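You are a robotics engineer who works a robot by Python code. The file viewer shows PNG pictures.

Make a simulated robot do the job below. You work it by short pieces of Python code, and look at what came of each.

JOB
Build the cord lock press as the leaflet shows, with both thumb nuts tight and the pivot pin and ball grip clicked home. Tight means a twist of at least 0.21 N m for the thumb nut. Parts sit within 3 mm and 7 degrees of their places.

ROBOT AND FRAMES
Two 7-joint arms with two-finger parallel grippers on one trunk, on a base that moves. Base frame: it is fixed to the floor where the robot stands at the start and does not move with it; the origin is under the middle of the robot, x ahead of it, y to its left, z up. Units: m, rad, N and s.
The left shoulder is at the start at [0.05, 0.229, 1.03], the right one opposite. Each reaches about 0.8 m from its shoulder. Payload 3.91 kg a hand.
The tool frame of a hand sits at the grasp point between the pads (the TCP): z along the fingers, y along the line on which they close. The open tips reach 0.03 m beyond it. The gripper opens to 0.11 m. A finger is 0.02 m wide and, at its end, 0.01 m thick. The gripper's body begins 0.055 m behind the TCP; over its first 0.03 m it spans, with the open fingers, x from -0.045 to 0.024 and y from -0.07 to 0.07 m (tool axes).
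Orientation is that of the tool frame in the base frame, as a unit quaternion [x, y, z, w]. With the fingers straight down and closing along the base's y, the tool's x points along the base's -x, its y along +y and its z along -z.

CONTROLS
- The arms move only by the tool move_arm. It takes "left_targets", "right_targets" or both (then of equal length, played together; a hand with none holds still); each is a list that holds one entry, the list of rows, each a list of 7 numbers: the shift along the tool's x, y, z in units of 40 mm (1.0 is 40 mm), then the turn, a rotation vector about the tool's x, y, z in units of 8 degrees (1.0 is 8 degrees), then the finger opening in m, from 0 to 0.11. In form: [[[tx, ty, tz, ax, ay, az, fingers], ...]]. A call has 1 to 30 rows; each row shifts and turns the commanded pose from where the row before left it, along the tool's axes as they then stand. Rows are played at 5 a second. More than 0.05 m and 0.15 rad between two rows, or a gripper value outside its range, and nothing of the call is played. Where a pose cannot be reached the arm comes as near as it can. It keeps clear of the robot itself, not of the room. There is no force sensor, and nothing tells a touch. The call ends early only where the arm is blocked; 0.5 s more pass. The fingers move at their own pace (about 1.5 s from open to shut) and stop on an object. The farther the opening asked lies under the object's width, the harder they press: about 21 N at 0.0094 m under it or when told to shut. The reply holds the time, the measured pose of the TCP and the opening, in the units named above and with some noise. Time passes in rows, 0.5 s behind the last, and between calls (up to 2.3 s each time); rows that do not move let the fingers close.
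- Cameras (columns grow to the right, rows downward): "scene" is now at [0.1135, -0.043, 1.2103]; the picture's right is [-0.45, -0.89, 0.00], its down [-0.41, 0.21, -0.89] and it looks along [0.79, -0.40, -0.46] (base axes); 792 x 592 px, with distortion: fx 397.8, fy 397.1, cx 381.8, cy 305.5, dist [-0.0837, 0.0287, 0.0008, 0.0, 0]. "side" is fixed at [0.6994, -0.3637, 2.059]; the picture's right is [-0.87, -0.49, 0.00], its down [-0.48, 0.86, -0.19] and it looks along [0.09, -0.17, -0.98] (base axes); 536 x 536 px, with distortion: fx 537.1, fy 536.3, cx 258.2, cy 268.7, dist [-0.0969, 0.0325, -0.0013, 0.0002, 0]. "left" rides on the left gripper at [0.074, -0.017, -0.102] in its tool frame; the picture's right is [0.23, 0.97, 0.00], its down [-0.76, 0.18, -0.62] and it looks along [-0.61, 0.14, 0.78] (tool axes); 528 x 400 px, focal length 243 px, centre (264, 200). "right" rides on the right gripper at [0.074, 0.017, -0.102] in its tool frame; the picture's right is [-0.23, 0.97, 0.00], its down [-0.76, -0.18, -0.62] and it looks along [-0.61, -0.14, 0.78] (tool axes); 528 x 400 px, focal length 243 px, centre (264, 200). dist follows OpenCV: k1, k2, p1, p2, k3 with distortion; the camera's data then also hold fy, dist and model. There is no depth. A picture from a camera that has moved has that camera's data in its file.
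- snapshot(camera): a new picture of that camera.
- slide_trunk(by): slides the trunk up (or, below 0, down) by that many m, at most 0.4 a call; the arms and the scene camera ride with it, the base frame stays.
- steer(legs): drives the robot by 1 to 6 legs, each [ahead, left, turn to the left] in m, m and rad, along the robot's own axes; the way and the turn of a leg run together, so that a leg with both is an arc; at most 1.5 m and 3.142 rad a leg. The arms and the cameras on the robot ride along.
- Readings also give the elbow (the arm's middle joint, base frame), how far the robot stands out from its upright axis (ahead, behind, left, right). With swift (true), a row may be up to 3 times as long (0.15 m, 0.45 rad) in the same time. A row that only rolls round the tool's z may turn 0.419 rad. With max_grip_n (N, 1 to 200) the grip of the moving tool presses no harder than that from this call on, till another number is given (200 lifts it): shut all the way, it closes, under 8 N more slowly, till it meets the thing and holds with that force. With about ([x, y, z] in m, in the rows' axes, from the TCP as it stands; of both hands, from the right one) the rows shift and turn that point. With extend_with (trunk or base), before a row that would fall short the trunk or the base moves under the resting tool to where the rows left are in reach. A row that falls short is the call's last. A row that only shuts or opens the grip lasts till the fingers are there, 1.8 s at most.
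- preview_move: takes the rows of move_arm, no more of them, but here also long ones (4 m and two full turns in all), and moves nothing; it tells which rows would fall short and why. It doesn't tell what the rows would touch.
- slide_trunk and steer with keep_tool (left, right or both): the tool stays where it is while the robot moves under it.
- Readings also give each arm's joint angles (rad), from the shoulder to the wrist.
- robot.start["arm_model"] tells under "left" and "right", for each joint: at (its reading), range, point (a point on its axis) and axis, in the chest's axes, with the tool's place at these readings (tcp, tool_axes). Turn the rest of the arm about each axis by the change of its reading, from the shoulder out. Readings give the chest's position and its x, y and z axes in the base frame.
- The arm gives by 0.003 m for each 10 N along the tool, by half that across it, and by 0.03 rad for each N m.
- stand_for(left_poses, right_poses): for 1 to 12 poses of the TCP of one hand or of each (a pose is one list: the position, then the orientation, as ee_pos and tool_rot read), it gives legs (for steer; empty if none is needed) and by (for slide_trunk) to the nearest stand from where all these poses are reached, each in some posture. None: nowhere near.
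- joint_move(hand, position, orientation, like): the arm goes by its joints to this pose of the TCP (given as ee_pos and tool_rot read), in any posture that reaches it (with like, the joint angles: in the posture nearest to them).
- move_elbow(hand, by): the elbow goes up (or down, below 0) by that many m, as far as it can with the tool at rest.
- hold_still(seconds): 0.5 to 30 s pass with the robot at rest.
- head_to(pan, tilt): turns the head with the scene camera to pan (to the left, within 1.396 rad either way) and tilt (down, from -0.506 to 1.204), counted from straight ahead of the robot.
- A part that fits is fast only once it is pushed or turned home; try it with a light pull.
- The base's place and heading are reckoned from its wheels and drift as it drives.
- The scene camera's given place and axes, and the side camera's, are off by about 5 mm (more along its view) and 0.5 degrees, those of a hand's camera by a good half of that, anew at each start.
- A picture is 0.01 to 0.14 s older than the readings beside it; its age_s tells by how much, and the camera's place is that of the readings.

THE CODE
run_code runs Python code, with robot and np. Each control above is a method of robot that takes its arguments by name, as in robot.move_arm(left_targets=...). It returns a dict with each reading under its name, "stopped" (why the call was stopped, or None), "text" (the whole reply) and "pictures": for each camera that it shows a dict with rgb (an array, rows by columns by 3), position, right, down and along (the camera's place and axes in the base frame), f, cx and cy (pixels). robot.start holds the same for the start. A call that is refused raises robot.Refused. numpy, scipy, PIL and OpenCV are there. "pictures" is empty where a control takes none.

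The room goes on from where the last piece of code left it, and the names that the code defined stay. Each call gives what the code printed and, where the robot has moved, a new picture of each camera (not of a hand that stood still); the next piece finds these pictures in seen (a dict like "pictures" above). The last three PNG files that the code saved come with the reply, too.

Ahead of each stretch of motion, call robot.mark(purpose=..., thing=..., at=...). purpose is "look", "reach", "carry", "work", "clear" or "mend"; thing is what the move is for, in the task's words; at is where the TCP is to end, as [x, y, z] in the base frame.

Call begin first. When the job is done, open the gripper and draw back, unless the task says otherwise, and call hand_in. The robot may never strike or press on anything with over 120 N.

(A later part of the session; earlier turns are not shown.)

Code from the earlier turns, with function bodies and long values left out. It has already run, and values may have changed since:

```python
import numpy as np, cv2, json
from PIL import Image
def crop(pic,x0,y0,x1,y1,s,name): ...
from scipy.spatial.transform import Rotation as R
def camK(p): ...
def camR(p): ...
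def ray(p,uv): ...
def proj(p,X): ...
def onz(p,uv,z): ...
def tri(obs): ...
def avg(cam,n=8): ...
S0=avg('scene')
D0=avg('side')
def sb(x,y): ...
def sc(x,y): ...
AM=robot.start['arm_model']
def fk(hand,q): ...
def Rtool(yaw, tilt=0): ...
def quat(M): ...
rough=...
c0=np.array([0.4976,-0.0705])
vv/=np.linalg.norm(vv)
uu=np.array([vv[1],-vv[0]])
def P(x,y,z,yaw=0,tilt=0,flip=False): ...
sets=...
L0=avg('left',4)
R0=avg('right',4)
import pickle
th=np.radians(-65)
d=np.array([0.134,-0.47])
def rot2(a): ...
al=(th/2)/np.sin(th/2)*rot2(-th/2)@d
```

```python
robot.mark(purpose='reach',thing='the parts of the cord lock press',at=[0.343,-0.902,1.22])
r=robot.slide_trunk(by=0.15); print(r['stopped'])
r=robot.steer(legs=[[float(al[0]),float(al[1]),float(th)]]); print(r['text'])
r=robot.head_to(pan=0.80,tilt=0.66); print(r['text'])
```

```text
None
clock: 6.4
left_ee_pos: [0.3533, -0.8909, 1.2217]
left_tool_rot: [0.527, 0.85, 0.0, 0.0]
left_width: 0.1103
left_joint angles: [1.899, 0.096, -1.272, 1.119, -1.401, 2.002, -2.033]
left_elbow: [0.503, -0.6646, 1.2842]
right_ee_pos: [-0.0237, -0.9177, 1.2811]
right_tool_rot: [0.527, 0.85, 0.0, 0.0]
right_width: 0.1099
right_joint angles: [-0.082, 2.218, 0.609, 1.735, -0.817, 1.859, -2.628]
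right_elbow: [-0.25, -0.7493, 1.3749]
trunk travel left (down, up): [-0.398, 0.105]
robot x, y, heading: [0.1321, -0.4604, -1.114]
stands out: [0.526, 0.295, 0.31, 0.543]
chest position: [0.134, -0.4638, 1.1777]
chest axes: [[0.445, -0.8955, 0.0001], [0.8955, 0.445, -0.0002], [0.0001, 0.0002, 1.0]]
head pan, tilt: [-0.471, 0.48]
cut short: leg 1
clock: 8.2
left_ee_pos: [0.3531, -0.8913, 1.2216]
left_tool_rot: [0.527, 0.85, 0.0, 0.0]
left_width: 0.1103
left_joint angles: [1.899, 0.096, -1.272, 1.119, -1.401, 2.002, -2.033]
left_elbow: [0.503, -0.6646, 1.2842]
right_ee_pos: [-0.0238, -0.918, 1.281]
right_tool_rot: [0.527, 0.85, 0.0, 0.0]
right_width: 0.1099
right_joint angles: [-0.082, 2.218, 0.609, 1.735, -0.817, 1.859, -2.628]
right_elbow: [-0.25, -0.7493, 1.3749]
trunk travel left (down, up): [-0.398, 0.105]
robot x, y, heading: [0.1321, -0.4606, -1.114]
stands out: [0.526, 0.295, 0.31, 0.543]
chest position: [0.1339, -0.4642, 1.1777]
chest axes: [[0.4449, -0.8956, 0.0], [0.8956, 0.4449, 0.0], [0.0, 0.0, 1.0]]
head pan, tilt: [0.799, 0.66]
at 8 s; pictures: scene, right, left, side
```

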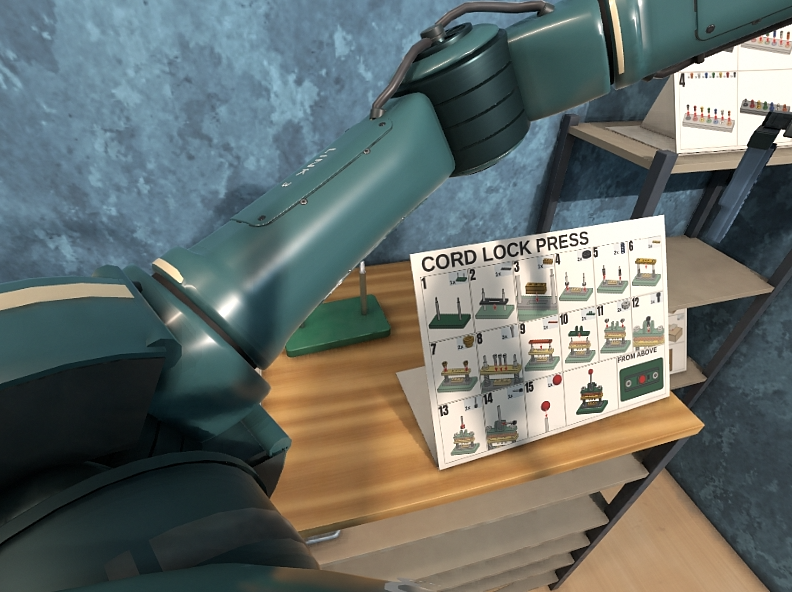

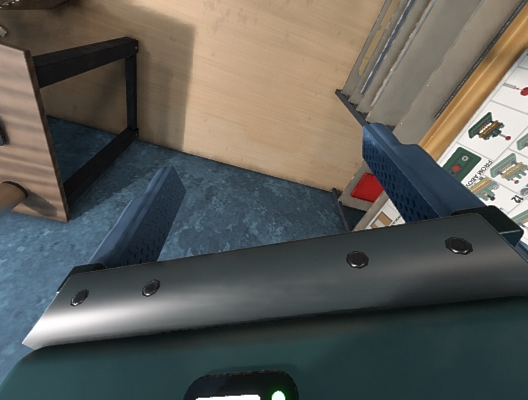

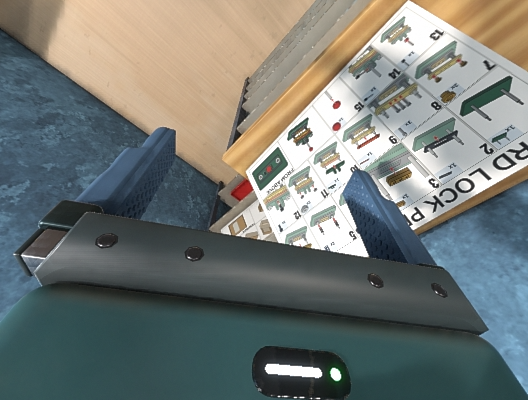

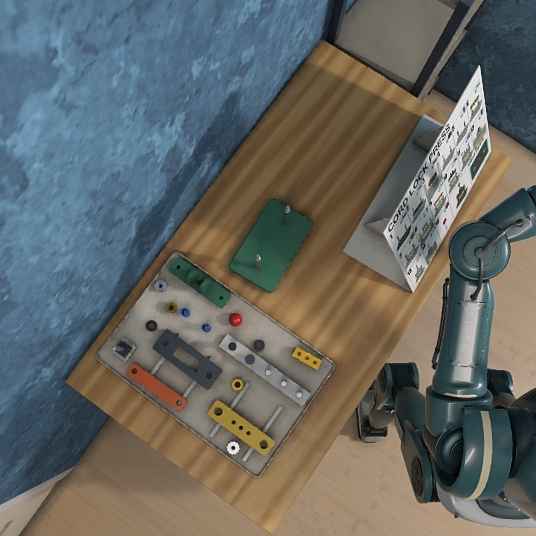

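```python
S1=avg('scene',6);D1=avg('side',4);L1=avg('left',6)
crop(D1,300,300,536,536,4,'a.png')
print(np.abs(D1['f32'][180:480,60:340]-D0['f32'][180:480,60:340]).mean())
def rect(p,corners,name,W=1640,H=1200):
    Hm=cv2.getPerspectiveTransform(np.float32([[0,0],[W,0],[W,H],[0,H]]),np.float32(corners))
    im=cv2.warpPerspective(p['rgb'],Hm,(W,H),flags=cv2.INTER_CUBIC|cv2.WARP_INVERSE_MAP); Image.fromarray(im).save(name)
rect(S1,[(410,254),(664,214),(669,396),(440,470)],'b.png')
C=np.array([[0.6166,-0.6943,1.0944],[0.6013,-1.1113,1.097],[0.4516,-1.1084,0.838],[0.4742,-0.6975,0.832]])
print(proj(S1,C),proj(L1,C))
rect(L1,proj(L1,C),'c.png')
```

```text
10.607847
[[423.1179 254.0674]
 [682.7863 216.5897]
 [686.9583 403.2209]
 [452.3524 470.5164]] [[604.0136 126.1274]
 [293.6272 298.5161]
 [237.8818 172.6175]
 [401.2807   8.5899]]
at 8 s; pictures: a.png, b.png, c.png
```

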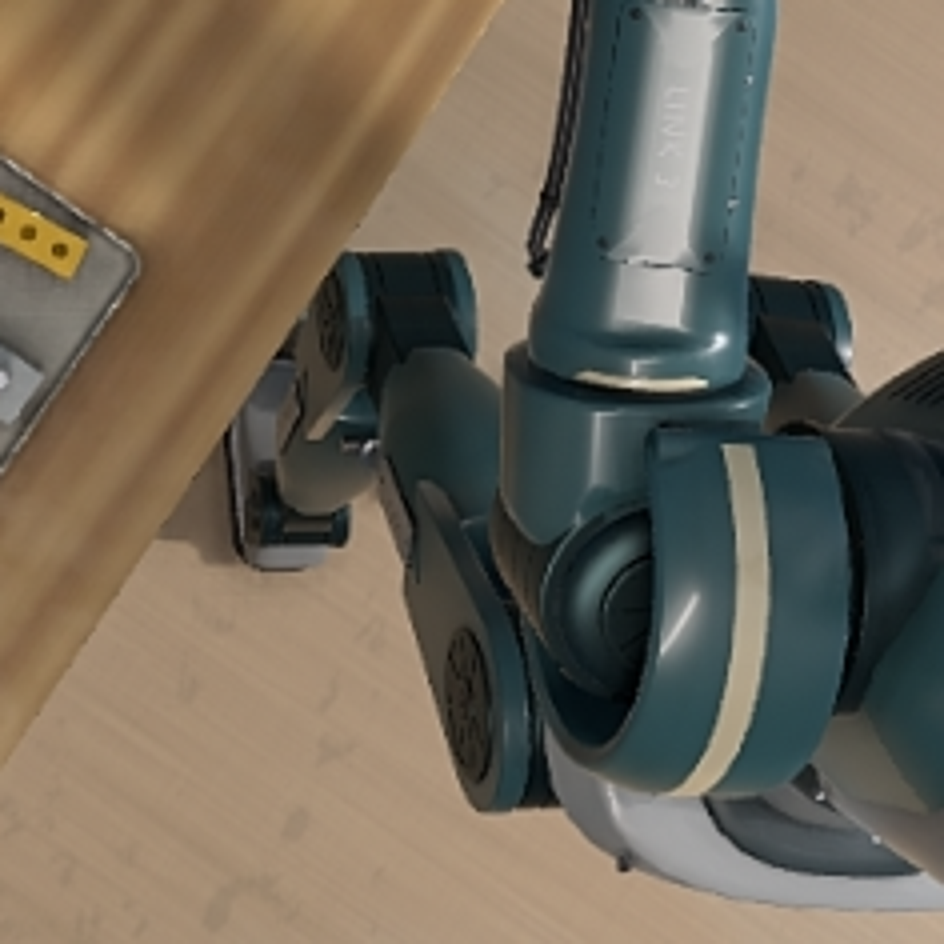

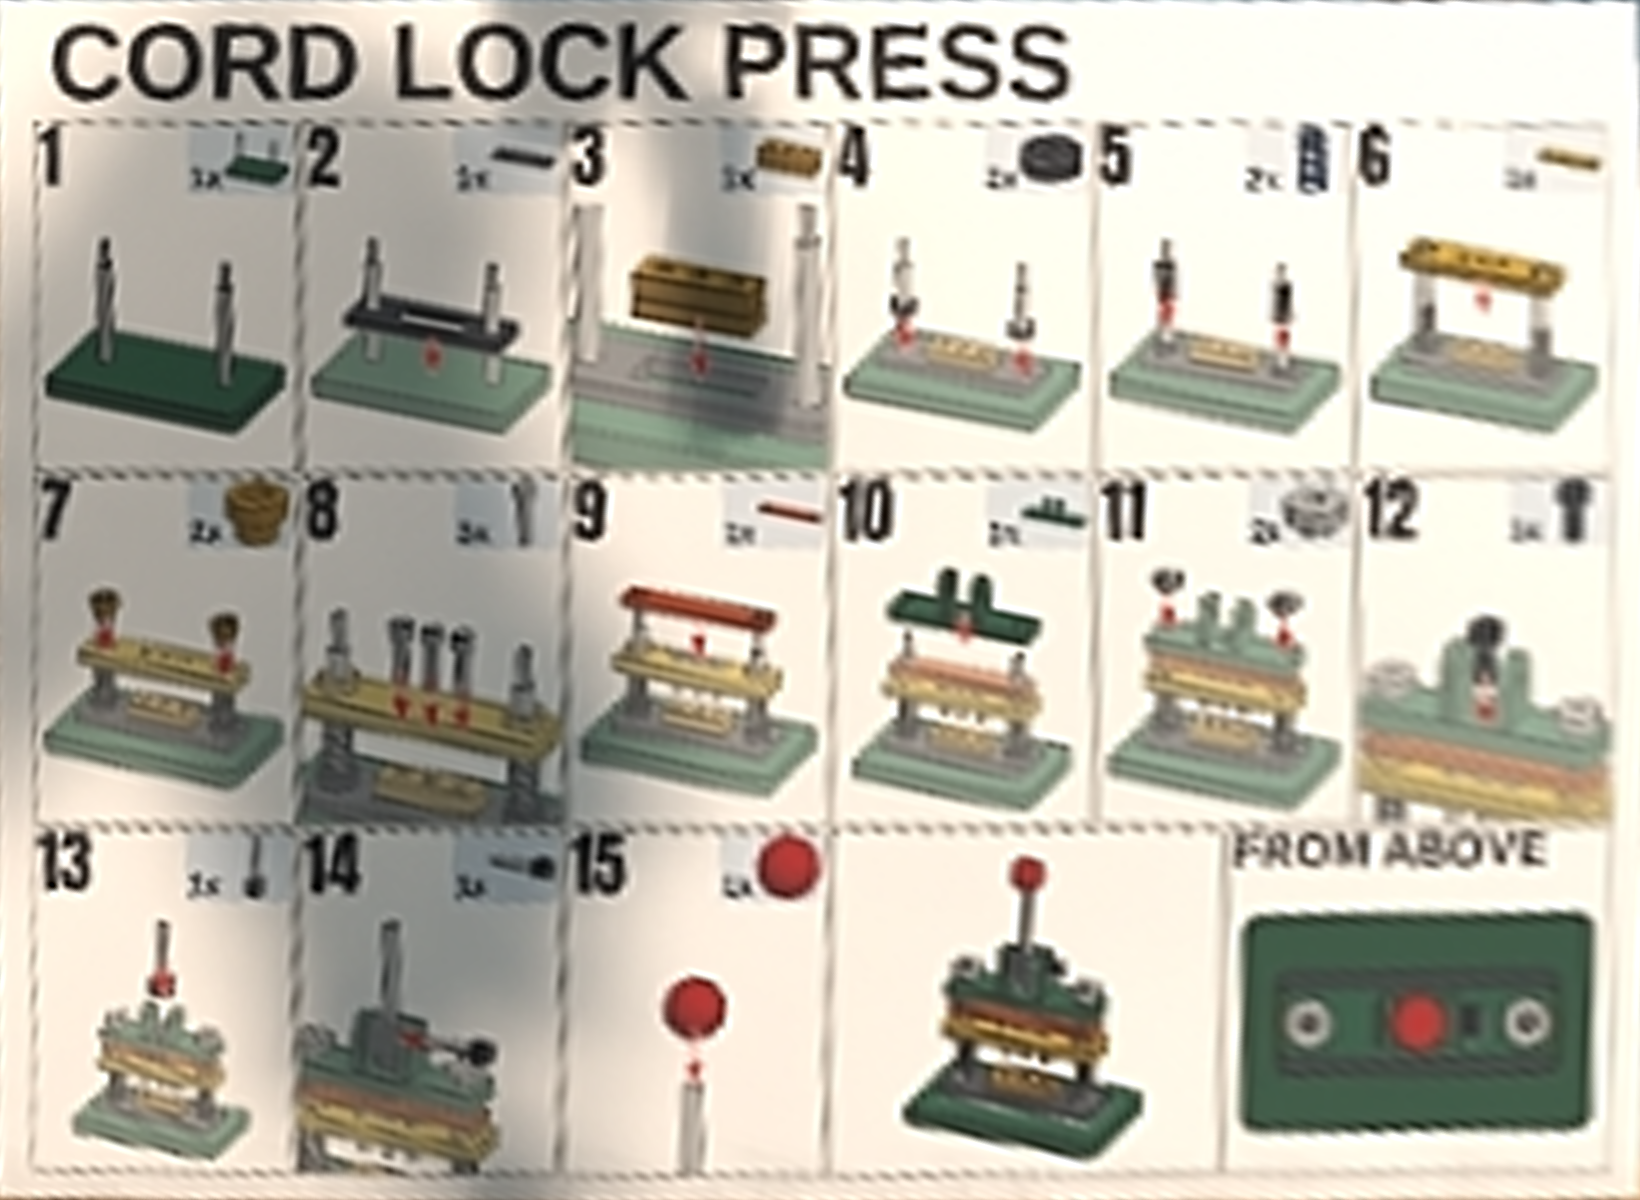

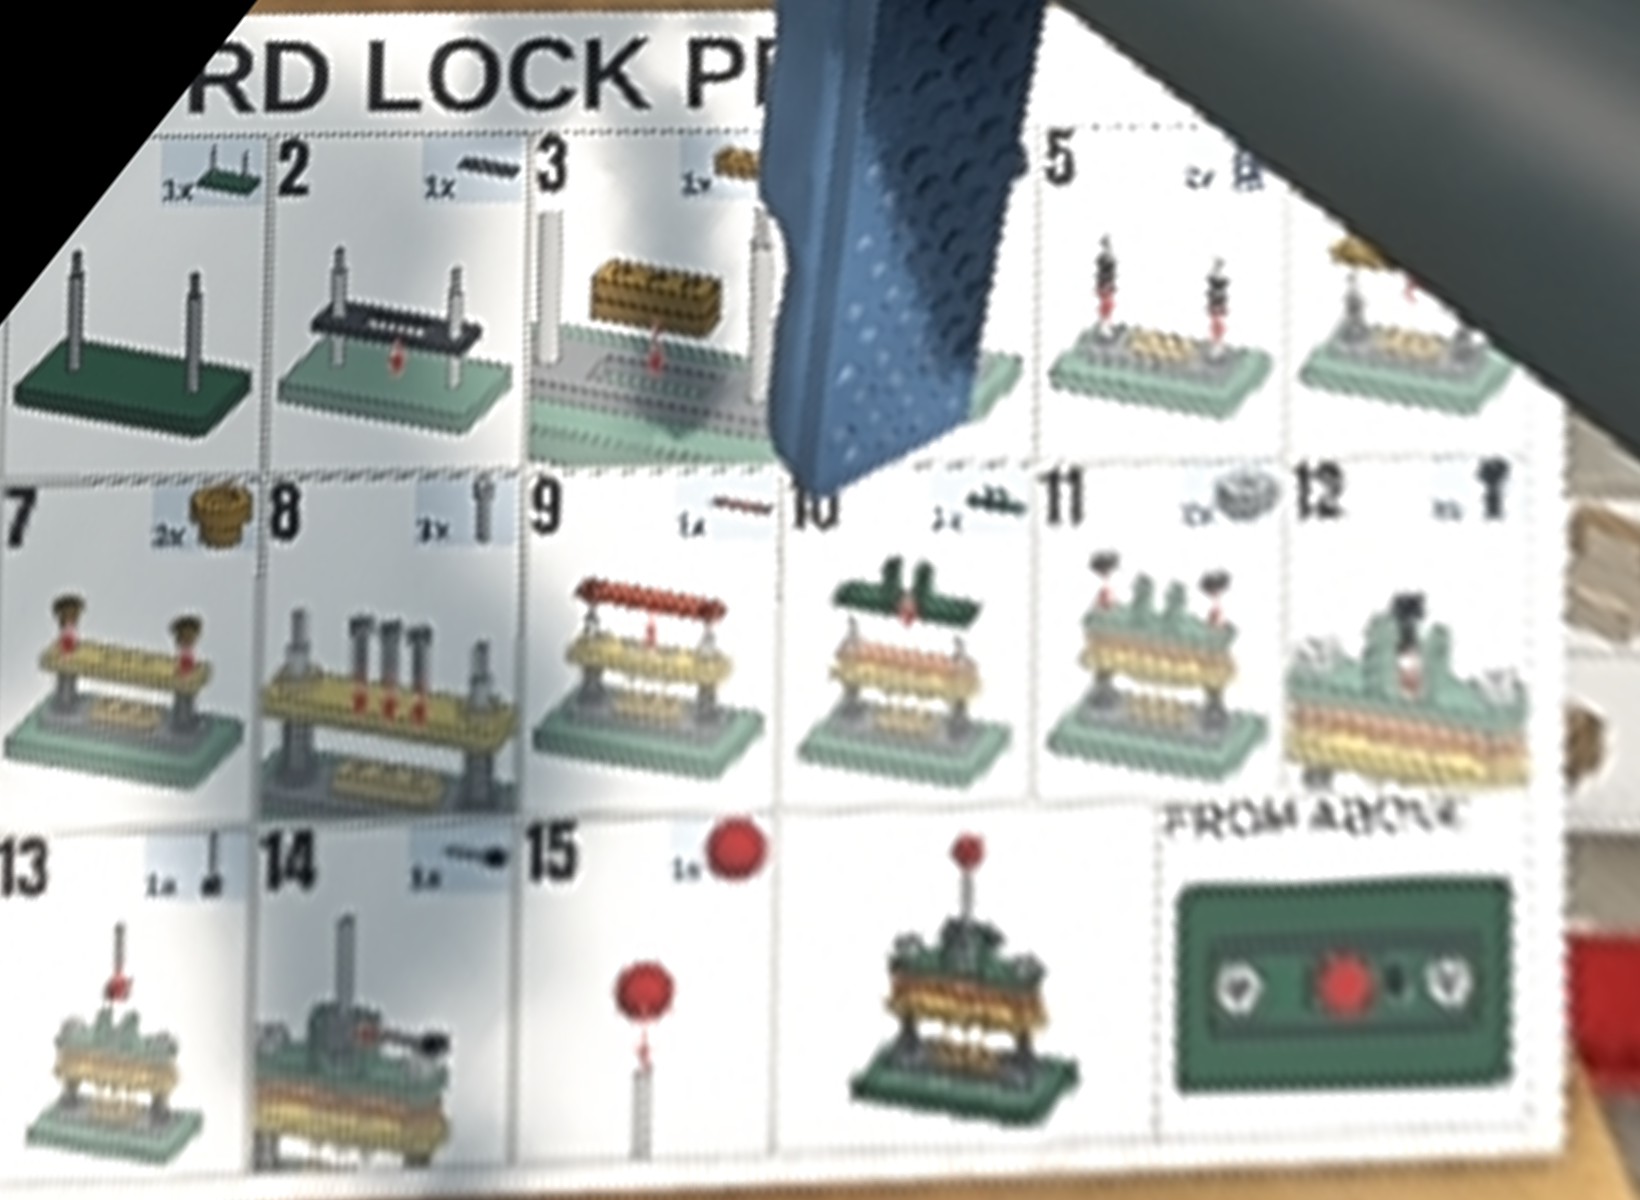

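```python
ps=[robot.snapshot(camera='left') for _ in range(6)]
print(ps[0].keys())
for p in ps: q=p['pictures']['left']; print(q['position'],q['along'],q['right'],q['age_s'],q['f'])
print(np.std([p['pictures']['left']['rgb'].astype(float) for p in ps],0).mean())
from scipy.optimize import least_squares
obsS=[(410,254),(664,214),(669,396),(440,470),(704,428)]
Cc=np.vstack([C,[0.3992,-1.119,0.8354]])
def T2(x,X):
    X=np.atleast_2d(X).copy(); c=np.array([0.134,-0.464]); X[:,:2]=(X[:,:2]-c)@rot2(x[2]).T+c+x[:2]; return X
def res(x):
    return np.r_[(proj(S1,T2(x,Cc))-obsS).ravel(),(proj(L1,T2(x,Cc[[2,3,4]]))-[(244,171),(408,0),(222,156)]).ravel()]
o=least_squares(res,[0,0,0]);print(o.x,o.fun); drift=o.x
print(T2(drift,[[0.8163,-0.568,0.974],[0.8128,-0.6913,0.974],[0.853,-0.3125,0.85]]))
print('knee',onz(D1,(386,366),0.45),'foot',onz(D1,(357,410),0.03))
im=np.hstack([D0['rgb'][180:490,80:350],D1['rgb'][180:490,80:350]]); crop(im,0,0,540,310,3,'a.png')
crop(S1,270,240,410,370,7,'b.png')
```

```text
dict_keys(['stopped', 'text', 'taken', 'pictures'])
[ 0.3047 -0.835   1.3232] [ 0.3973 -0.4797 -0.7822] [0.7702 0.6378 0.0001] 0.111 242.6
[ 0.3047 -0.835   1.3232] [ 0.3973 -0.4797 -0.7822] [0.7702 0.6378 0.0001] 0.111 242.6
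[ 0.3047 -0.835   1.3232] [ 0.3973 -0.4797 -0.7822] [0.7702 0.6378 0.0001] 0.111 242.6
[ 0.3047 -0.835   1.3232] [ 0.3973 -0.4797 -0.7822] [0.7702 0.6378 0.0001] 0.111 242.6
[ 0.3047 -0.835   1.3232] [ 0.3973 -0.4797 -0.7822] [0.7702 0.6378 0.0001] 0.111 242.6
[ 0.3047 -0.835   1.3232] [ 0.3973 -0.4797 -0.7822] [0.7702 0.6378 0.0001] 0.111 242.6
3.1790048499534453
[-0.0013  0.0085  0.0222] [-2.7617  1.0153  2.4271  0.4198  4.3582  3.7229  0.4855  1.4861  1.6518 -3.9814  2.3394  0.2268  3.9797  0.4863  3.0367  5.5436]
[[ 0.8172 -0.5443  0.974 ]
 [ 0.8164 -0.6677  0.974 ]
 [ 0.8482 -0.2881  0.85  ]]
knee [ 0.3754 -0.5629  0.45  ] foot [ 0.3121 -0.4189  0.03  ]
at 8 s; pictures: a.png, b.png
```

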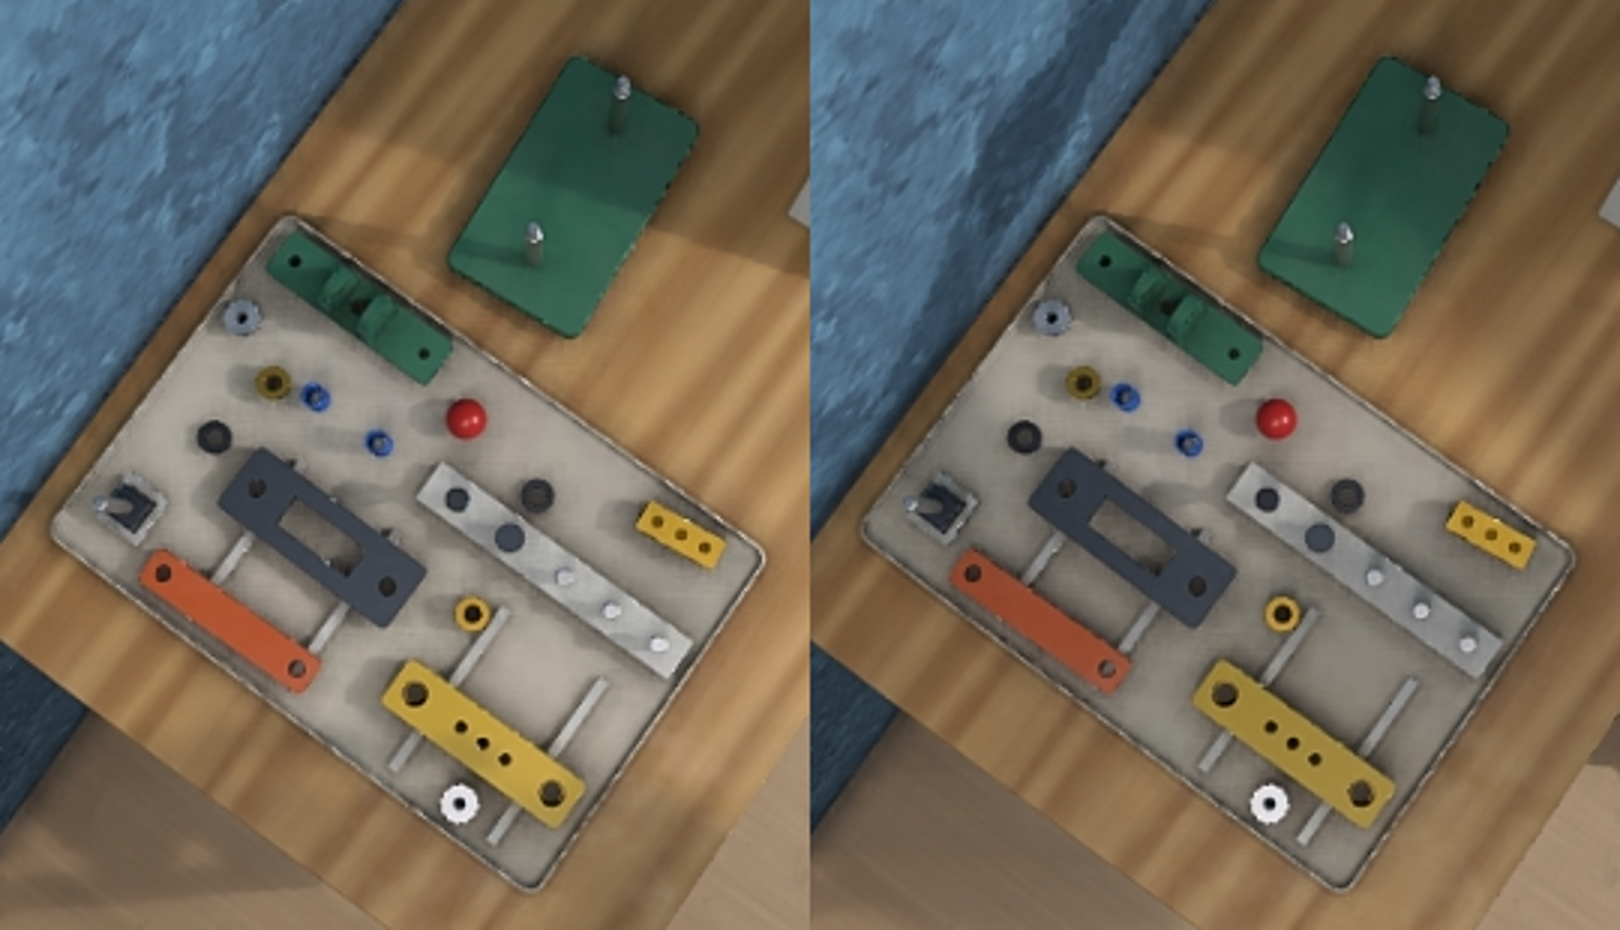

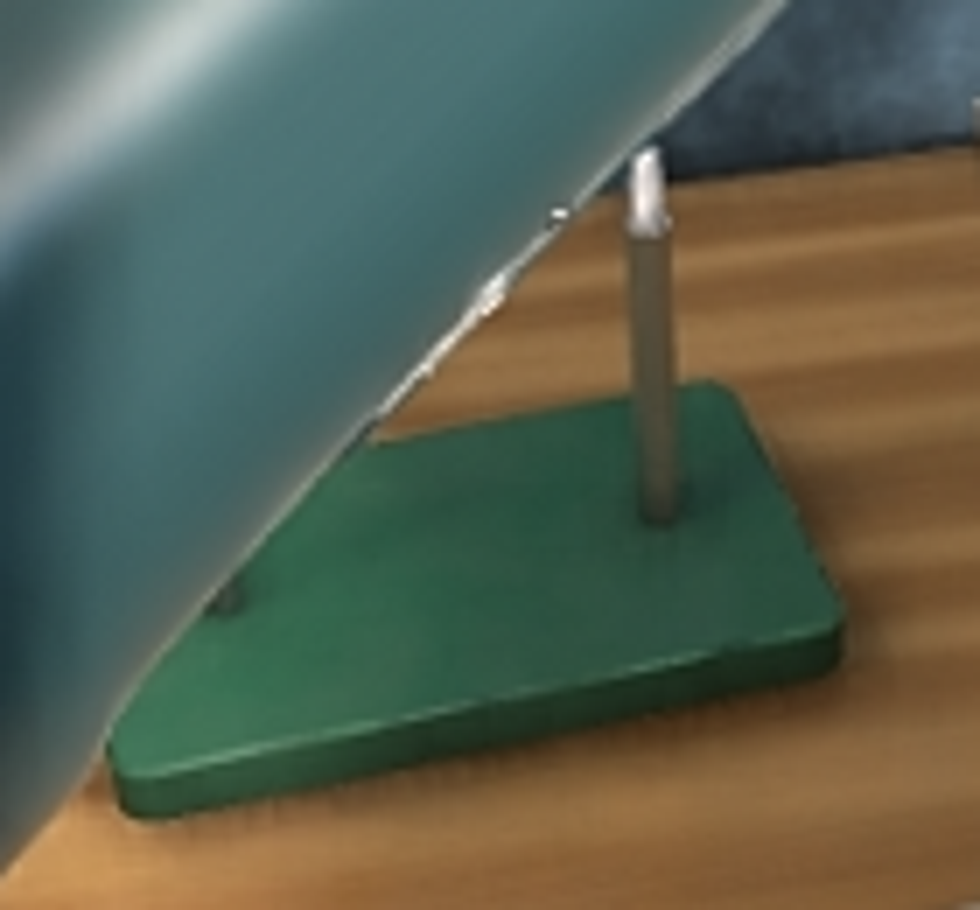

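```python
from scipy.interpolate import PchipInterpolator
def Rg(bear,tilt=0.):
    """tool x (camera side) has this bearing (deg); tilt (deg): fingers lean toward that bearing, camera on top"""
    return R.from_euler('z',bear,degrees=True).as_matrix()@R.from_euler('y',-tilt,degrees=True).as_matrix()@np.diag([1.,-1,-1])
LAST={}
def upd(r):
    LAST.clear();LAST.update({k:v for k,v in r.items() if k!='pictures'})
def meas():
    return np.array(LAST['left_ee_pos']),R.from_quat(LAST['left_tool_rot']).as_matrix()
upd(r)
CMD=dict(p=meas()[0],R=meas()[1],w=0.11)
def plan(wps,v=0.036,w=0.12,start=None,vend=None):
    """wps: list of (pos,Rot or None,width or None)"""
    st=start or CMD
    Ps=[np.array(st['p'],float)];Rs=[st['R']];Ws=[st['w']]
    for wp in wps:
        wp=list(wp)+[None]*(3-len(wp))
        Ps.append(np.array(wp[0],float) if wp[0] is not None else Ps[-1]);Rs.append(wp[1] if wp[1] is not None else Rs[-1]);Ws.append(wp[2] if wp[2] is not None else Ws[-1])
    n=len(Ps); rv=[R.from_matrix(Rs[i].T@Rs[i+1]).as_rotvec() for i in range(n-1)]
    T=np.r_[0,np.cumsum([max(np.linalg.norm(Ps[i+1]-Ps[i])/v,np.linalg.norm(rv[i])/w,0.3) for i in range(n-1)])]
    f=PchipInterpolator(T,np.array(Ps)) if n>2 else (lambda t: Ps[0]+(Ps[1]-Ps[0])*t/T[1])
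    N=max(1,int(np.ceil(T[-1]+(1.5 if T[-1]>1.2 else 0))))
    while True:
        k=np.arange(N)+.5; sp=np.minimum(1,np.minimum(k+.25,N-k+.25)/2.); s=np.cumsum(sp)/sp.sum()*T[-1]
        poses=[]
        for t in s:
            t=min(t,T[-1]); i=min(np.searchsorted(T,t,side='left')-1,n-2); i=max(i,0); a=(t-T[i])/(T[i+1]-T[i])
            poses.append((np.array(f(t)),Rs[i]@R.from_rotvec(rv[i]*a).as_matrix(),Ws[i]+(Ws[i+1]-Ws[i])*a))
        rows=torows(poses,st); A=np.array(rows)
        if np.linalg.norm(A[:,:3],axis=1).max()*0.04<0.049 and np.linalg.norm(A[:,3:6],axis=1).max()*np.radians(8)<0.148: return poses
        N+=1
def torows(poses,st=None):
    st=st or CMD; p,Rr=np.array(st['p']),st['R']; rows=[]
    for q,Q,wd in poses:
        rows.append([float(x) for x in np.r_[Rr.T@(q-p)/0.04,R.from_matrix(Rr.T@Q).as_rotvec()/np.radians(8),np.clip(wd,0,0.11)]]); p,Rr=q,Q
    return rows
def prev(poses):
    rows=torows(poses)
    if len(rows)>30:
        idx=np.unique(np.round(np.linspace(0,len(poses)-1,30)).astype(int)); rows=torows([poses[i] for i in idx])
    r=robot.preview_move(left_targets=[rows]); return r
def status():
    p,Q=meas(); e=R.from_matrix(Q@CMD['R'].T).as_rotvec()
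    print('t',LAST['clock'],'tcp',p,'err mm',np.round((p-CMD['p'])*1e3,1),'rot mrad',np.round(e*1e3,1),'w',LAST['left_width'],'q',LAST['left_joint angles'],'elb',LAST['left_elbow'],'chest',LAST['chest position'],'STOP' if LAST['stopped'] else '',LAST['stopped'] or '')
def play(poses,quiet=False,**kw):
    for i in range(0,len(poses),30):
        ch=poses[i:i+30]
        r=robot.move_arm(left_targets=[torows(ch)],**kw); upd(r)
        CMD.update(p=ch[-1][0],R=ch[-1][1],w=ch[-1][2])
        extra=[l for l in r['text'].split('\n') if not any(l.startswith(k) for k in ['clock','left_','right_','trunk tr','robot x','stands','chest','head'])]
        if extra: print('NOTE',extra)
        if r['stopped']:
            status(); raise RuntimeError('stopped: '+str(r['stopped']))
    if not quiet: status()
    return r
print(np.degrees(np.arctan2(CMD['R'][1,0],CMD['R'][0,0])))
ps1=plan([([0.66,-0.70,1.20],Rg(65)),([0.80,-0.59,1.11],Rg(35))])
print(len(ps1)); print(prev(ps1)['text'])
st=dict(p=ps1[-1][0],R=ps1[-1][1],w=0.11)
ps2=plan([([0.848,-0.288,1.02],Rg(-5.5),0.07),([0.848,-0.288,0.87])],start=st)
print(prev(ps1+ps2)['text'])
```

```text
116.40217435141118
18
left hand would fall short: row 9, 10, 11, 12, 13, 14, 15, 16, 17, 18 (row 9: joint 6, 7 at its end (1 is at the shoulder); short by 0.019 m and 0.052 rad; another posture of the arm reaches the last pose; with extend_with the robot looks for a place from which the rows are in reach)
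Traceback (most recent call last):
  File "code9", line 61, in <module>
    ps2=plan([([0.848,-0.288,1.02],Rg(-5.5),0.07),([0.848,-0.288,0.87])],start=st)
  File "code9", line 20, in plan
    n=len(Ps); rv=[R.from_matrix(Rs[i].T@Rs[i+1]).as_rotvec() for i in range(n-1)]
                                 ~~~~~~~^~~~~~~~
ValueError: matmul: Input operand 1 does not have enough dimensions (has 0, gufunc core with signature (n?,k),(k,m?)->(n?,m?) requires 1)
at 8 s; pictures: scene, side
```

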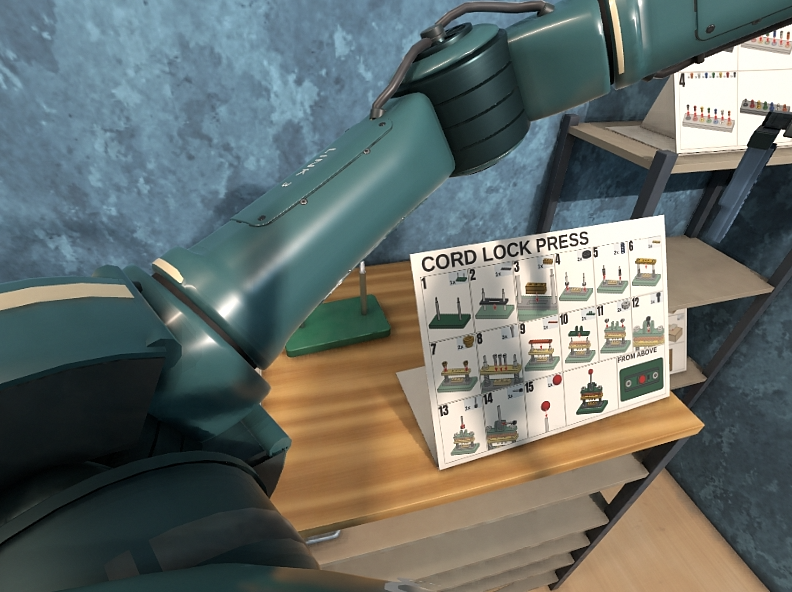

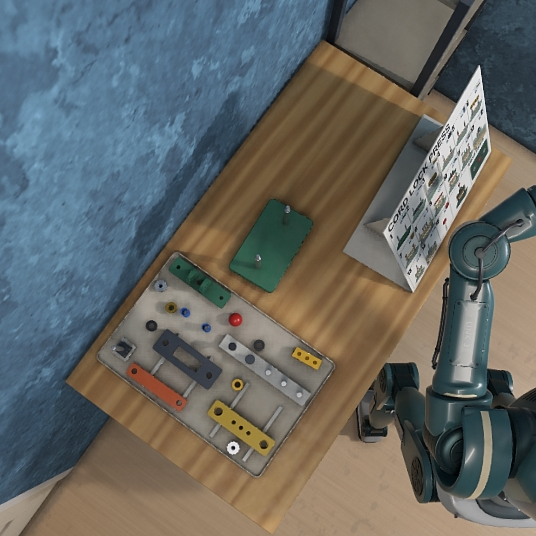

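```python
ps1=plan([([0.66,-0.70,1.195],Rg(215)),([0.80,-0.60,1.10],Rg(270))],w=0.135)
print(len(ps1)); print(prev(ps1)['text'])
st=dict(p=ps1[-1][0],R=ps1[-1][1],w=0.11)
ps2=plan([([0.848,-0.288,1.02],Rg(-5.5),0.07),([0.848,-0.288,0.87],)],start=st)
r=prev(ps1+ps2); print(r)
for p,Q,w in ps1: print(p,round(np.degrees(np.arctan2(Q[1,0],Q[0,0]))))
```

```text
22
every row is in reach
{'stopped': None, 'text': 'every row is in reach', 'every row is in reach': '', 'pictures': {}}
[ 0.3628 -0.8856  1.2216] 119
[ 0.3853 -0.8725  1.2213] 126
[ 0.4106 -0.8575  1.2207] 133
[ 0.4355 -0.8427  1.2198] 141
[ 0.4599 -0.8279  1.2186] 148
[ 0.4839 -0.8132  1.217 ] 156
[ 0.5075 -0.7986  1.2152] 163
[ 0.5307 -0.7841  1.213 ] 171
[ 0.5535 -0.7697  1.2106] 178
[ 0.5759 -0.7554  1.2079] -174
[ 0.598  -0.7411  1.205 ] -167
[ 0.6197 -0.7269  1.2018] -159
[ 0.6409 -0.7128  1.1983] -152
[ 0.6619 -0.6987  1.1946] -144
[ 0.6824 -0.6848  1.1887] -137
[ 0.7024 -0.671   1.1794] -129
[ 0.7219 -0.6572  1.1675] -122
[ 0.7409 -0.6436  1.1534] -114
[ 0.7596 -0.6301  1.1377] -107
[ 0.7778 -0.6167  1.1212] -99
[ 0.7934 -0.605   1.1063] -93
[ 0.8 -0.6  1.1] -90
at 8 s; pictures: scene, side
```

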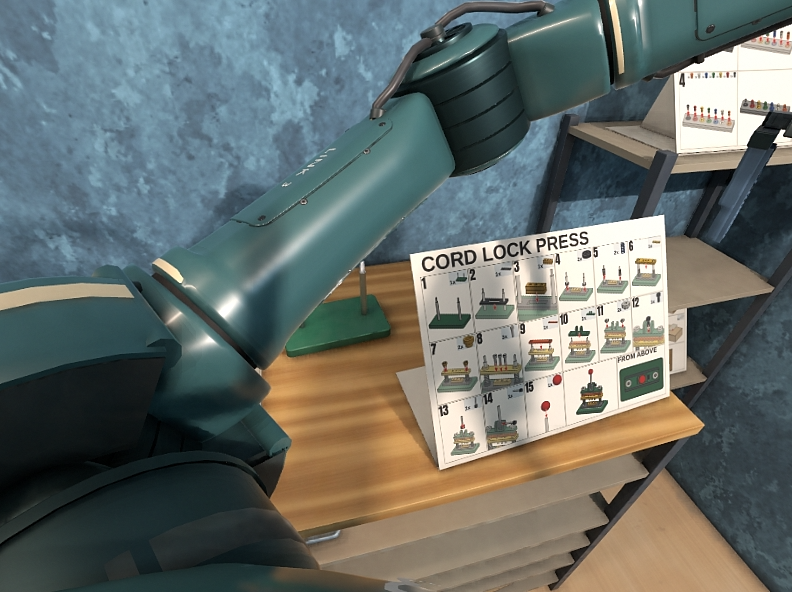

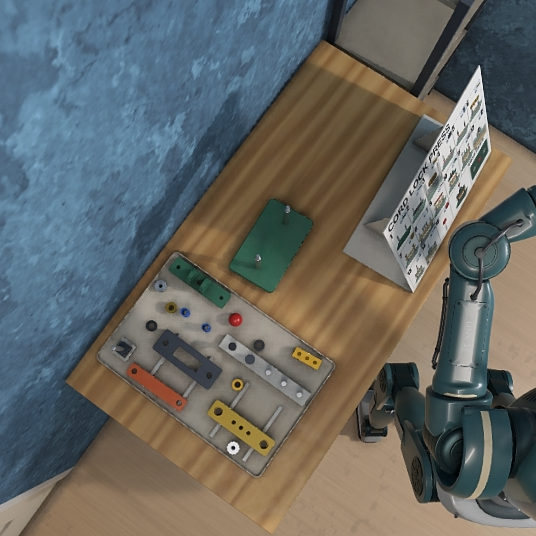

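```python
VIEWS={}
def view(name,n=4,cams=('left',)):
    out=None
    for c in cams:
        p=avg(c,n); p['read']=dict(LAST); p['cmd']=dict(CMD); p['cam']=c
        VIEWS[name+('' if c=='left' else '_'+c)]=p
        if out is None: out=p
    return out
ps1=plan([([0.66,-0.70,1.195],Rg(215)),([0.80,-0.60,1.07],Rg(270))],w=0.135)
assert 'every row' in prev(ps1)['text']
robot.mark(purpose='reach',thing='grey die holder plate',at=[0.848,-0.288,0.87])
play(ps1)
V=view('w1',cams=('left','scene'))
crop(V,0,0,528,300,3,'a.png')
```

```text
NOTE ["left joints allow a turn about the tool's z of: [2.443, -3.316]"]
t 13.1 tcp [ 0.7995 -0.5998  1.0702] err mm [-0.5  0.2  0.2] rot mrad [-1.4 -1.4  0. ] w 0.1103 q [2.089, 1.377, -1.93, 1.436, -1.496, 1.73, -0.414] elb [0.6639, -0.34, 1.2126] chest [0.1339, -0.4642, 1.1775]
at 13 s; pictures: scene, left, side, a.png
```

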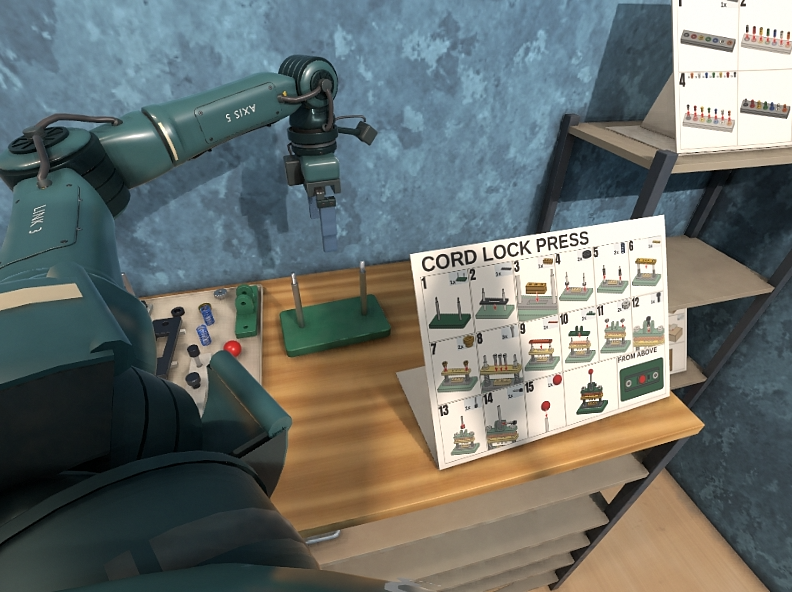

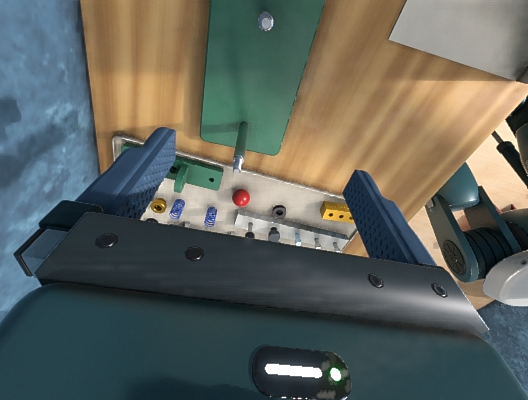

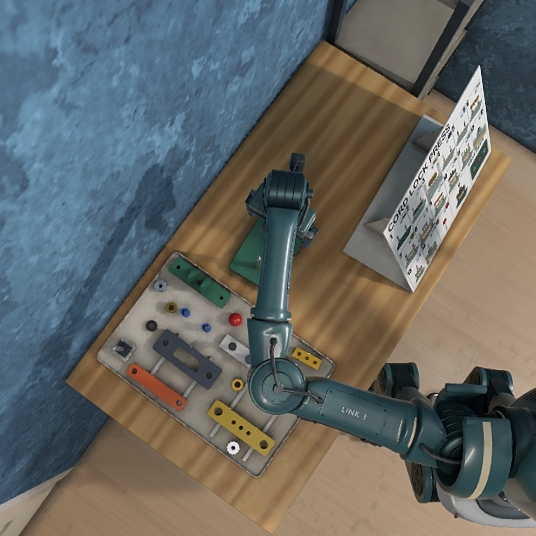

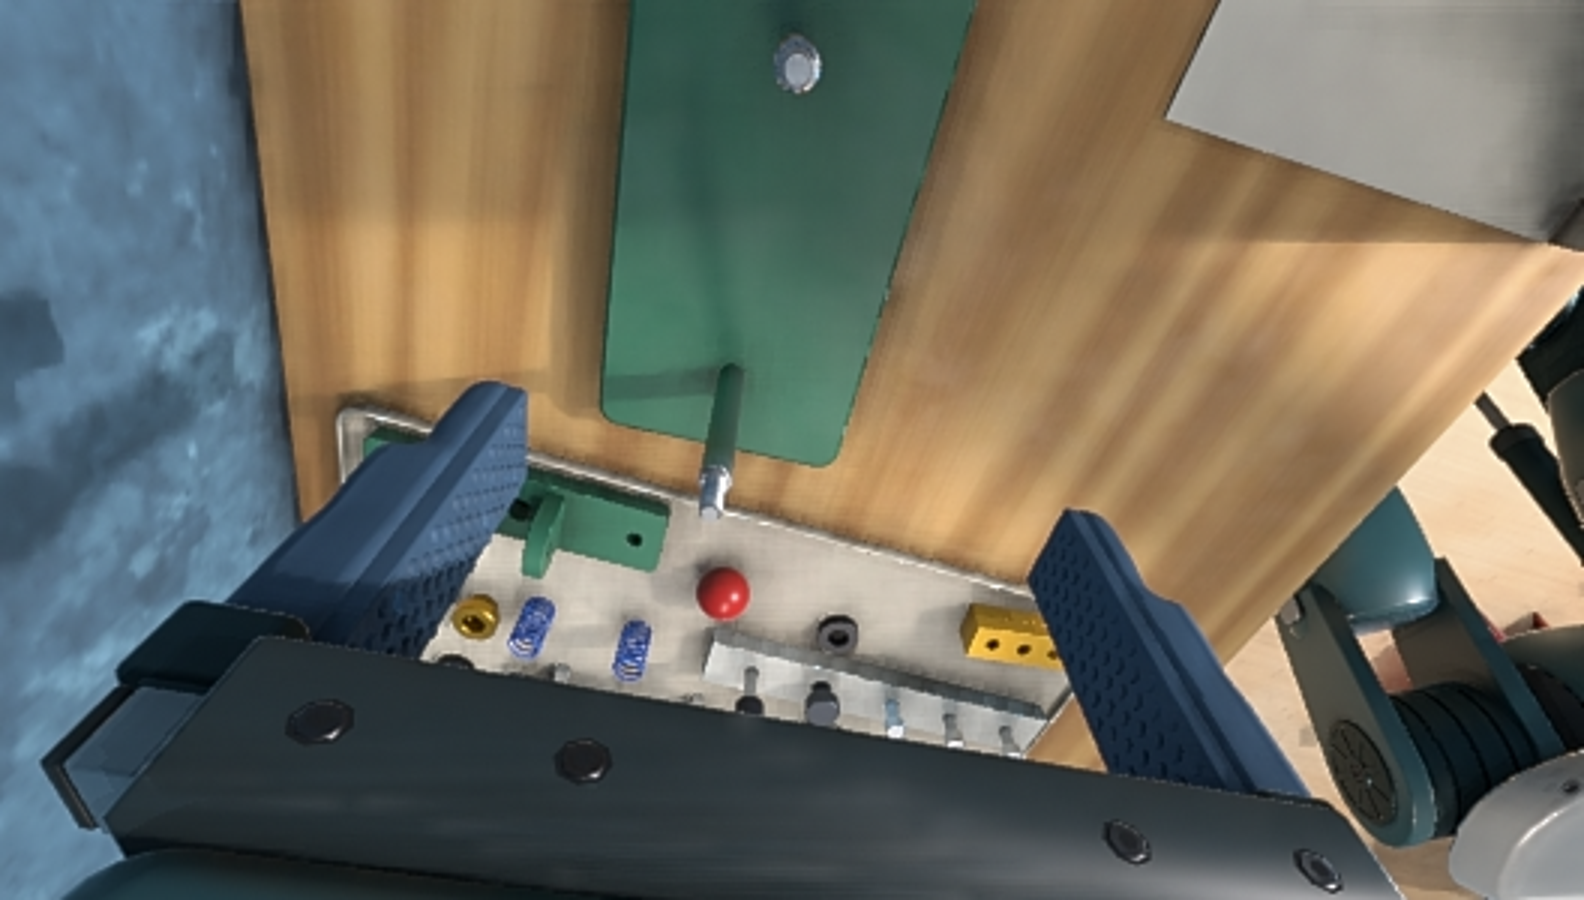

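```python
ps2=plan([([0.848,-0.288,1.0],Rg(-5.5),0.075)])
assert 'every row' in prev(ps2)['text']
play(ps2)
V=view('w2',cams=('left',))
crop(V,0,0,528,300,3,'a.png')
```

```text
NOTE ["left joints allow a turn about the tool's z of: [3.316, -2.618]"]
t 16.7 tcp [ 0.8484 -0.2888  0.9991] err mm [ 0.4 -0.8 -0.9] rot mrad [-2.   0.1  4. ] w 0.0754 q [1.881, 2.012, -1.641, 1.347, -1.747, 1.747, 0.342] elb [0.5729, -0.183, 1.1392] chest [0.1338, -0.4632, 1.1767]
at 17 s; pictures: scene, left, side, a.png
```

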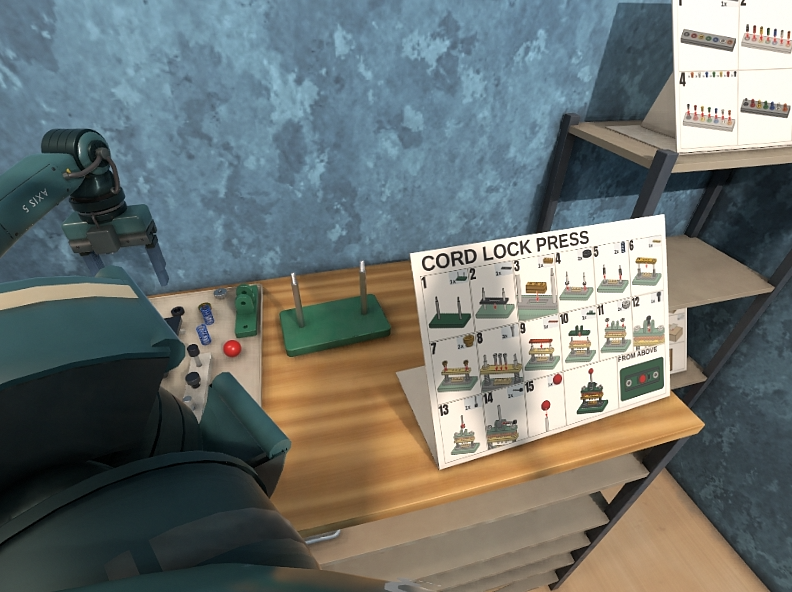

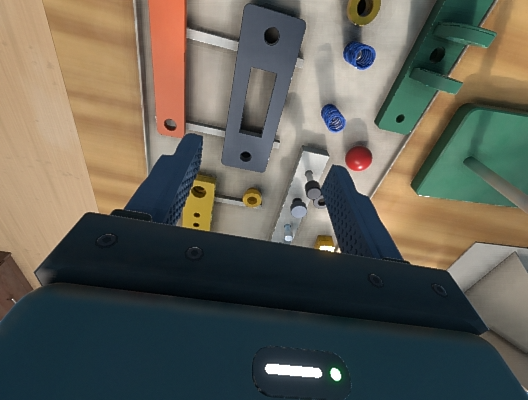

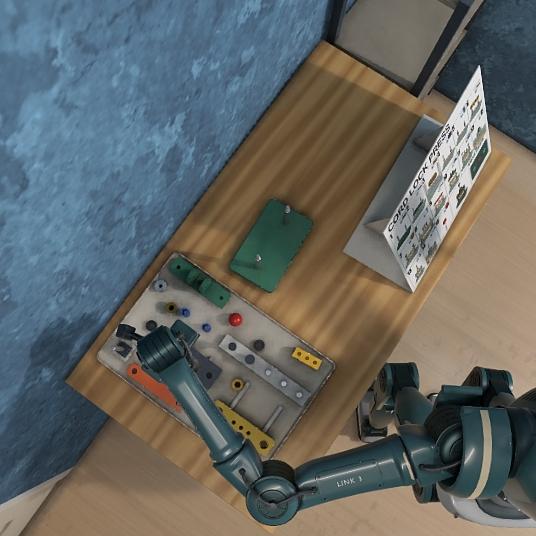

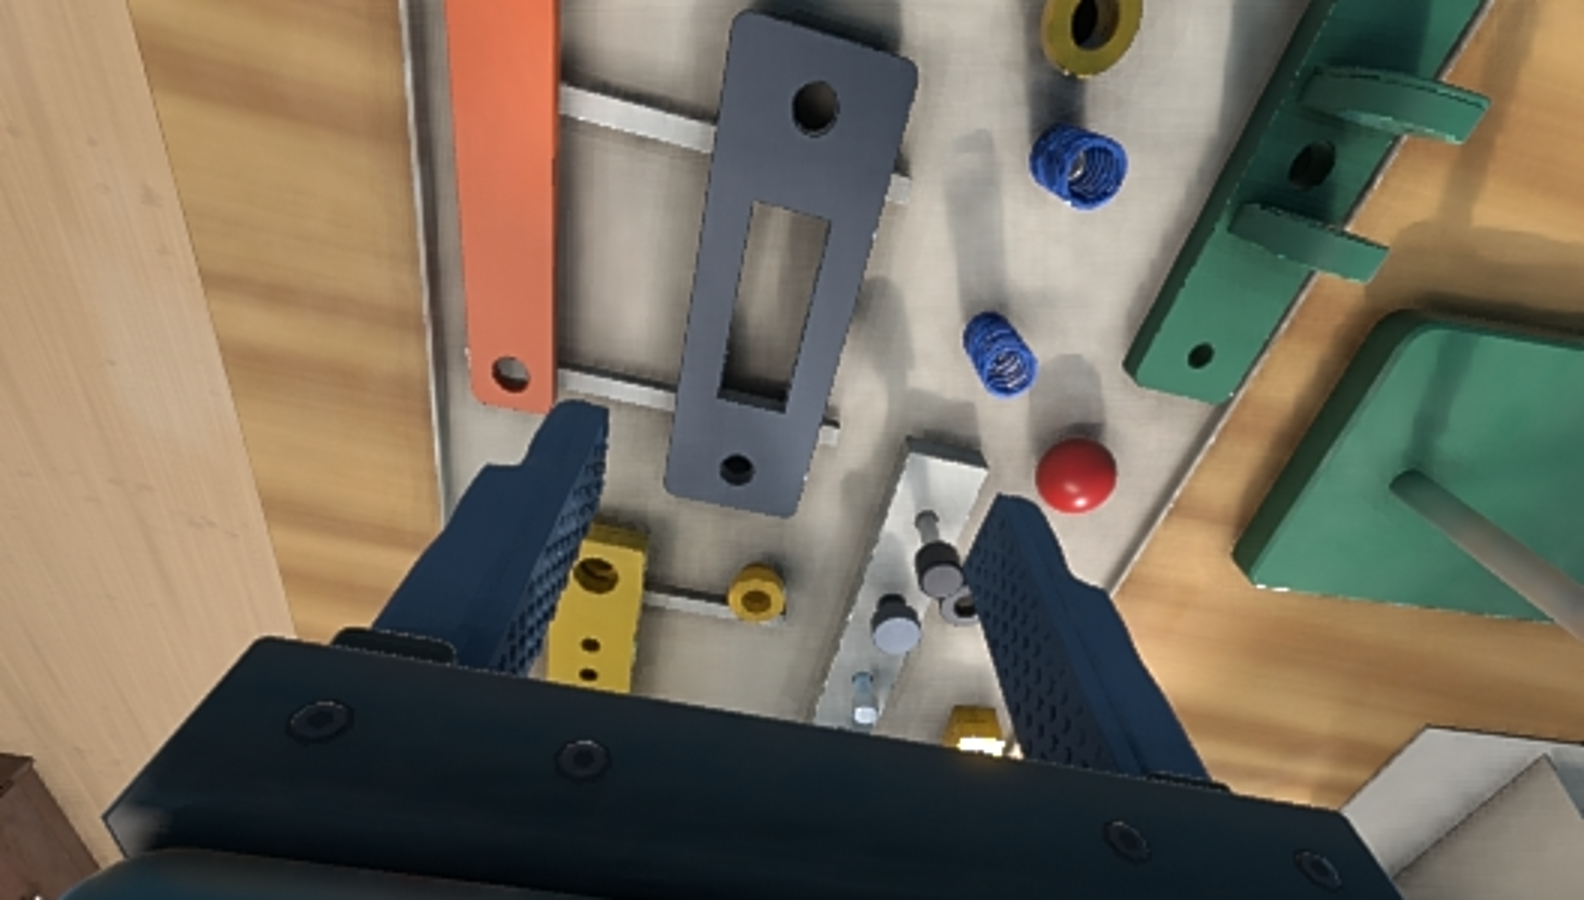

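```python
from scipy.ndimage import map_coordinates, gaussian_filter
from PIL import ImageDraw
# nominal mount from readings
def mount(p):
    rd=p['read']; Q=R.from_quat(rd['left_tool_rot']).as_matrix(); t=np.array(rd['left_ee_pos'])
    return Q.T@(p['position']-t), Q.T@camR(p)
for k in ['w1','w2']: print(mount(VIEWS[k]))
L0['read']=robot.start; print(mount(L0))
def zoom(p,c,half,s,curves=(),pts=(),name=None):
    """crop centred at pixel c; curves: lists of uv arrays"""
    hw,hh=(half,half) if np.isscalar(half) else half
    x0,y0=int(round(c[0]-hw)),int(round(c[1]-hh)); W,H=int(2*hw),int(2*hh)
    M=np.array([[1/s,0,x0+0.5/s-0.5],[0,1/s,y0+0.5/s-0.5]])
    im=cv2.warpAffine(p['rgb'],M,(int(W*s),int(H*s)),flags=cv2.INTER_CUBIC|cv2.WARP_INVERSE_MAP)
    if p.get('gam'): im=(255*(im/255.)**p['gam']).astype(np.uint8)
    im=Image.fromarray(im); d=ImageDraw.Draw(im)
    tf=lambda uv:(np.atleast_2d(uv)-[x0-0.5,y0-0.5])*s-0.5
    for cv in curves:
        col=(255,0,255)
        if isinstance(cv,tuple): cv,col=cv
        d.line([tuple(q) for q in tf(cv)],fill=col,width=1)
    for q in (tf(pts) if len(pts) else []): d.ellipse([q[0]-1.5,q[1]-1.5,q[0]+1.5,q[1]+1.5],fill=(0,255,0))
    step=10 if W<=160 else 20 if W<=320 else 50
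    for u in range(int(np.ceil(x0/step))*step,x0+W,step):
        X=tf([u,y0])[0][0]; d.line([(X,0),(X,6)],fill=(255,255,0)); d.text((X+2,5),str(u),fill=(255,255,0))
    for v_ in range(int(np.ceil(y0/step))*step,y0+H,step):
        Y=tf([x0,v_])[0][1]; d.line([(0,Y),(6,Y)],fill=(255,255,0)); d.text((8,Y-5),str(v_),fill=(255,255,0))
    if name: im.save(name)
    return im
def sheet(ims,name,cols=4):
    w=max(i.width for i in ims);h=max(i.height for i in ims); rows=(len(ims)+cols-1)//cols
    S=Image.new('RGB',(w*min(cols,len(ims)),h*rows))
    for i,m in enumerate(ims): S.paste(m,((i%cols)*w,(i//cols)*h))
    S.save(name)
MT=np.mean([mount(VIEWS[k])[0] for k in ['w1','w2']],0); MR=R.from_matrix([mount(VIEWS[k])[1] for k in ['w1','w2']]).mean().as_matrix()
def toolcam(p,he=np.zeros(6)):
    Q=MR@R.from_rotvec(he[3:]).as_matrix()
    return dict(position=MT+he[:3],right=Q[:,0],down=Q[:,1],along=Q[:,2],f=p['f'],cx=p['cx'],cy=p['cy'],rgb=p['rgb'],f32=p.get('f32'))
ims=[]
for k in ['w1','w2']:
    p=VIEWS[k]; tc=toolcam(p); tc['gam']=0.6; w=p['read']['left_width']
    for sg in (-1,1):
        pad=np.array([[.01,sg*w/2,-.04],[.01,sg*w/2,.03],[-.01,sg*w/2,.03],[-.01,sg*w/2,-.04]])
        side=np.array([[.01,sg*w/2,.03],[.01,sg*(w/2+.01),.03],[.01,sg*(w/2+.01),0]])
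        c=proj(tc,[0,sg*w/2,0.0])[0]
        ims.append(zoom(tc,c,(60,55),6,[proj(tc,pad),proj(tc,side)]))
sheet(ims,'a.png',2)
```

```text
(array([ 0.0759, -0.0176, -0.1012]), array([[ 0.2287, -0.7621, -0.6057],
       [ 0.9735,  0.1784,  0.1431],
       [-0.001 , -0.6224,  0.7827]]))
(array([ 0.0748, -0.0173, -0.1021]), array([[ 0.2271, -0.7621, -0.6063],
       [ 0.9739,  0.1776,  0.1416],
       [-0.0002, -0.6226,  0.7825]]))
(array([ 0.0735, -0.0183, -0.1031]), array([[ 0.2274, -0.7618, -0.6066],
       [ 0.9738,  0.1783,  0.1411],
       [ 0.0006, -0.6228,  0.7823]]))
at 17 s; pictures: a.png
```

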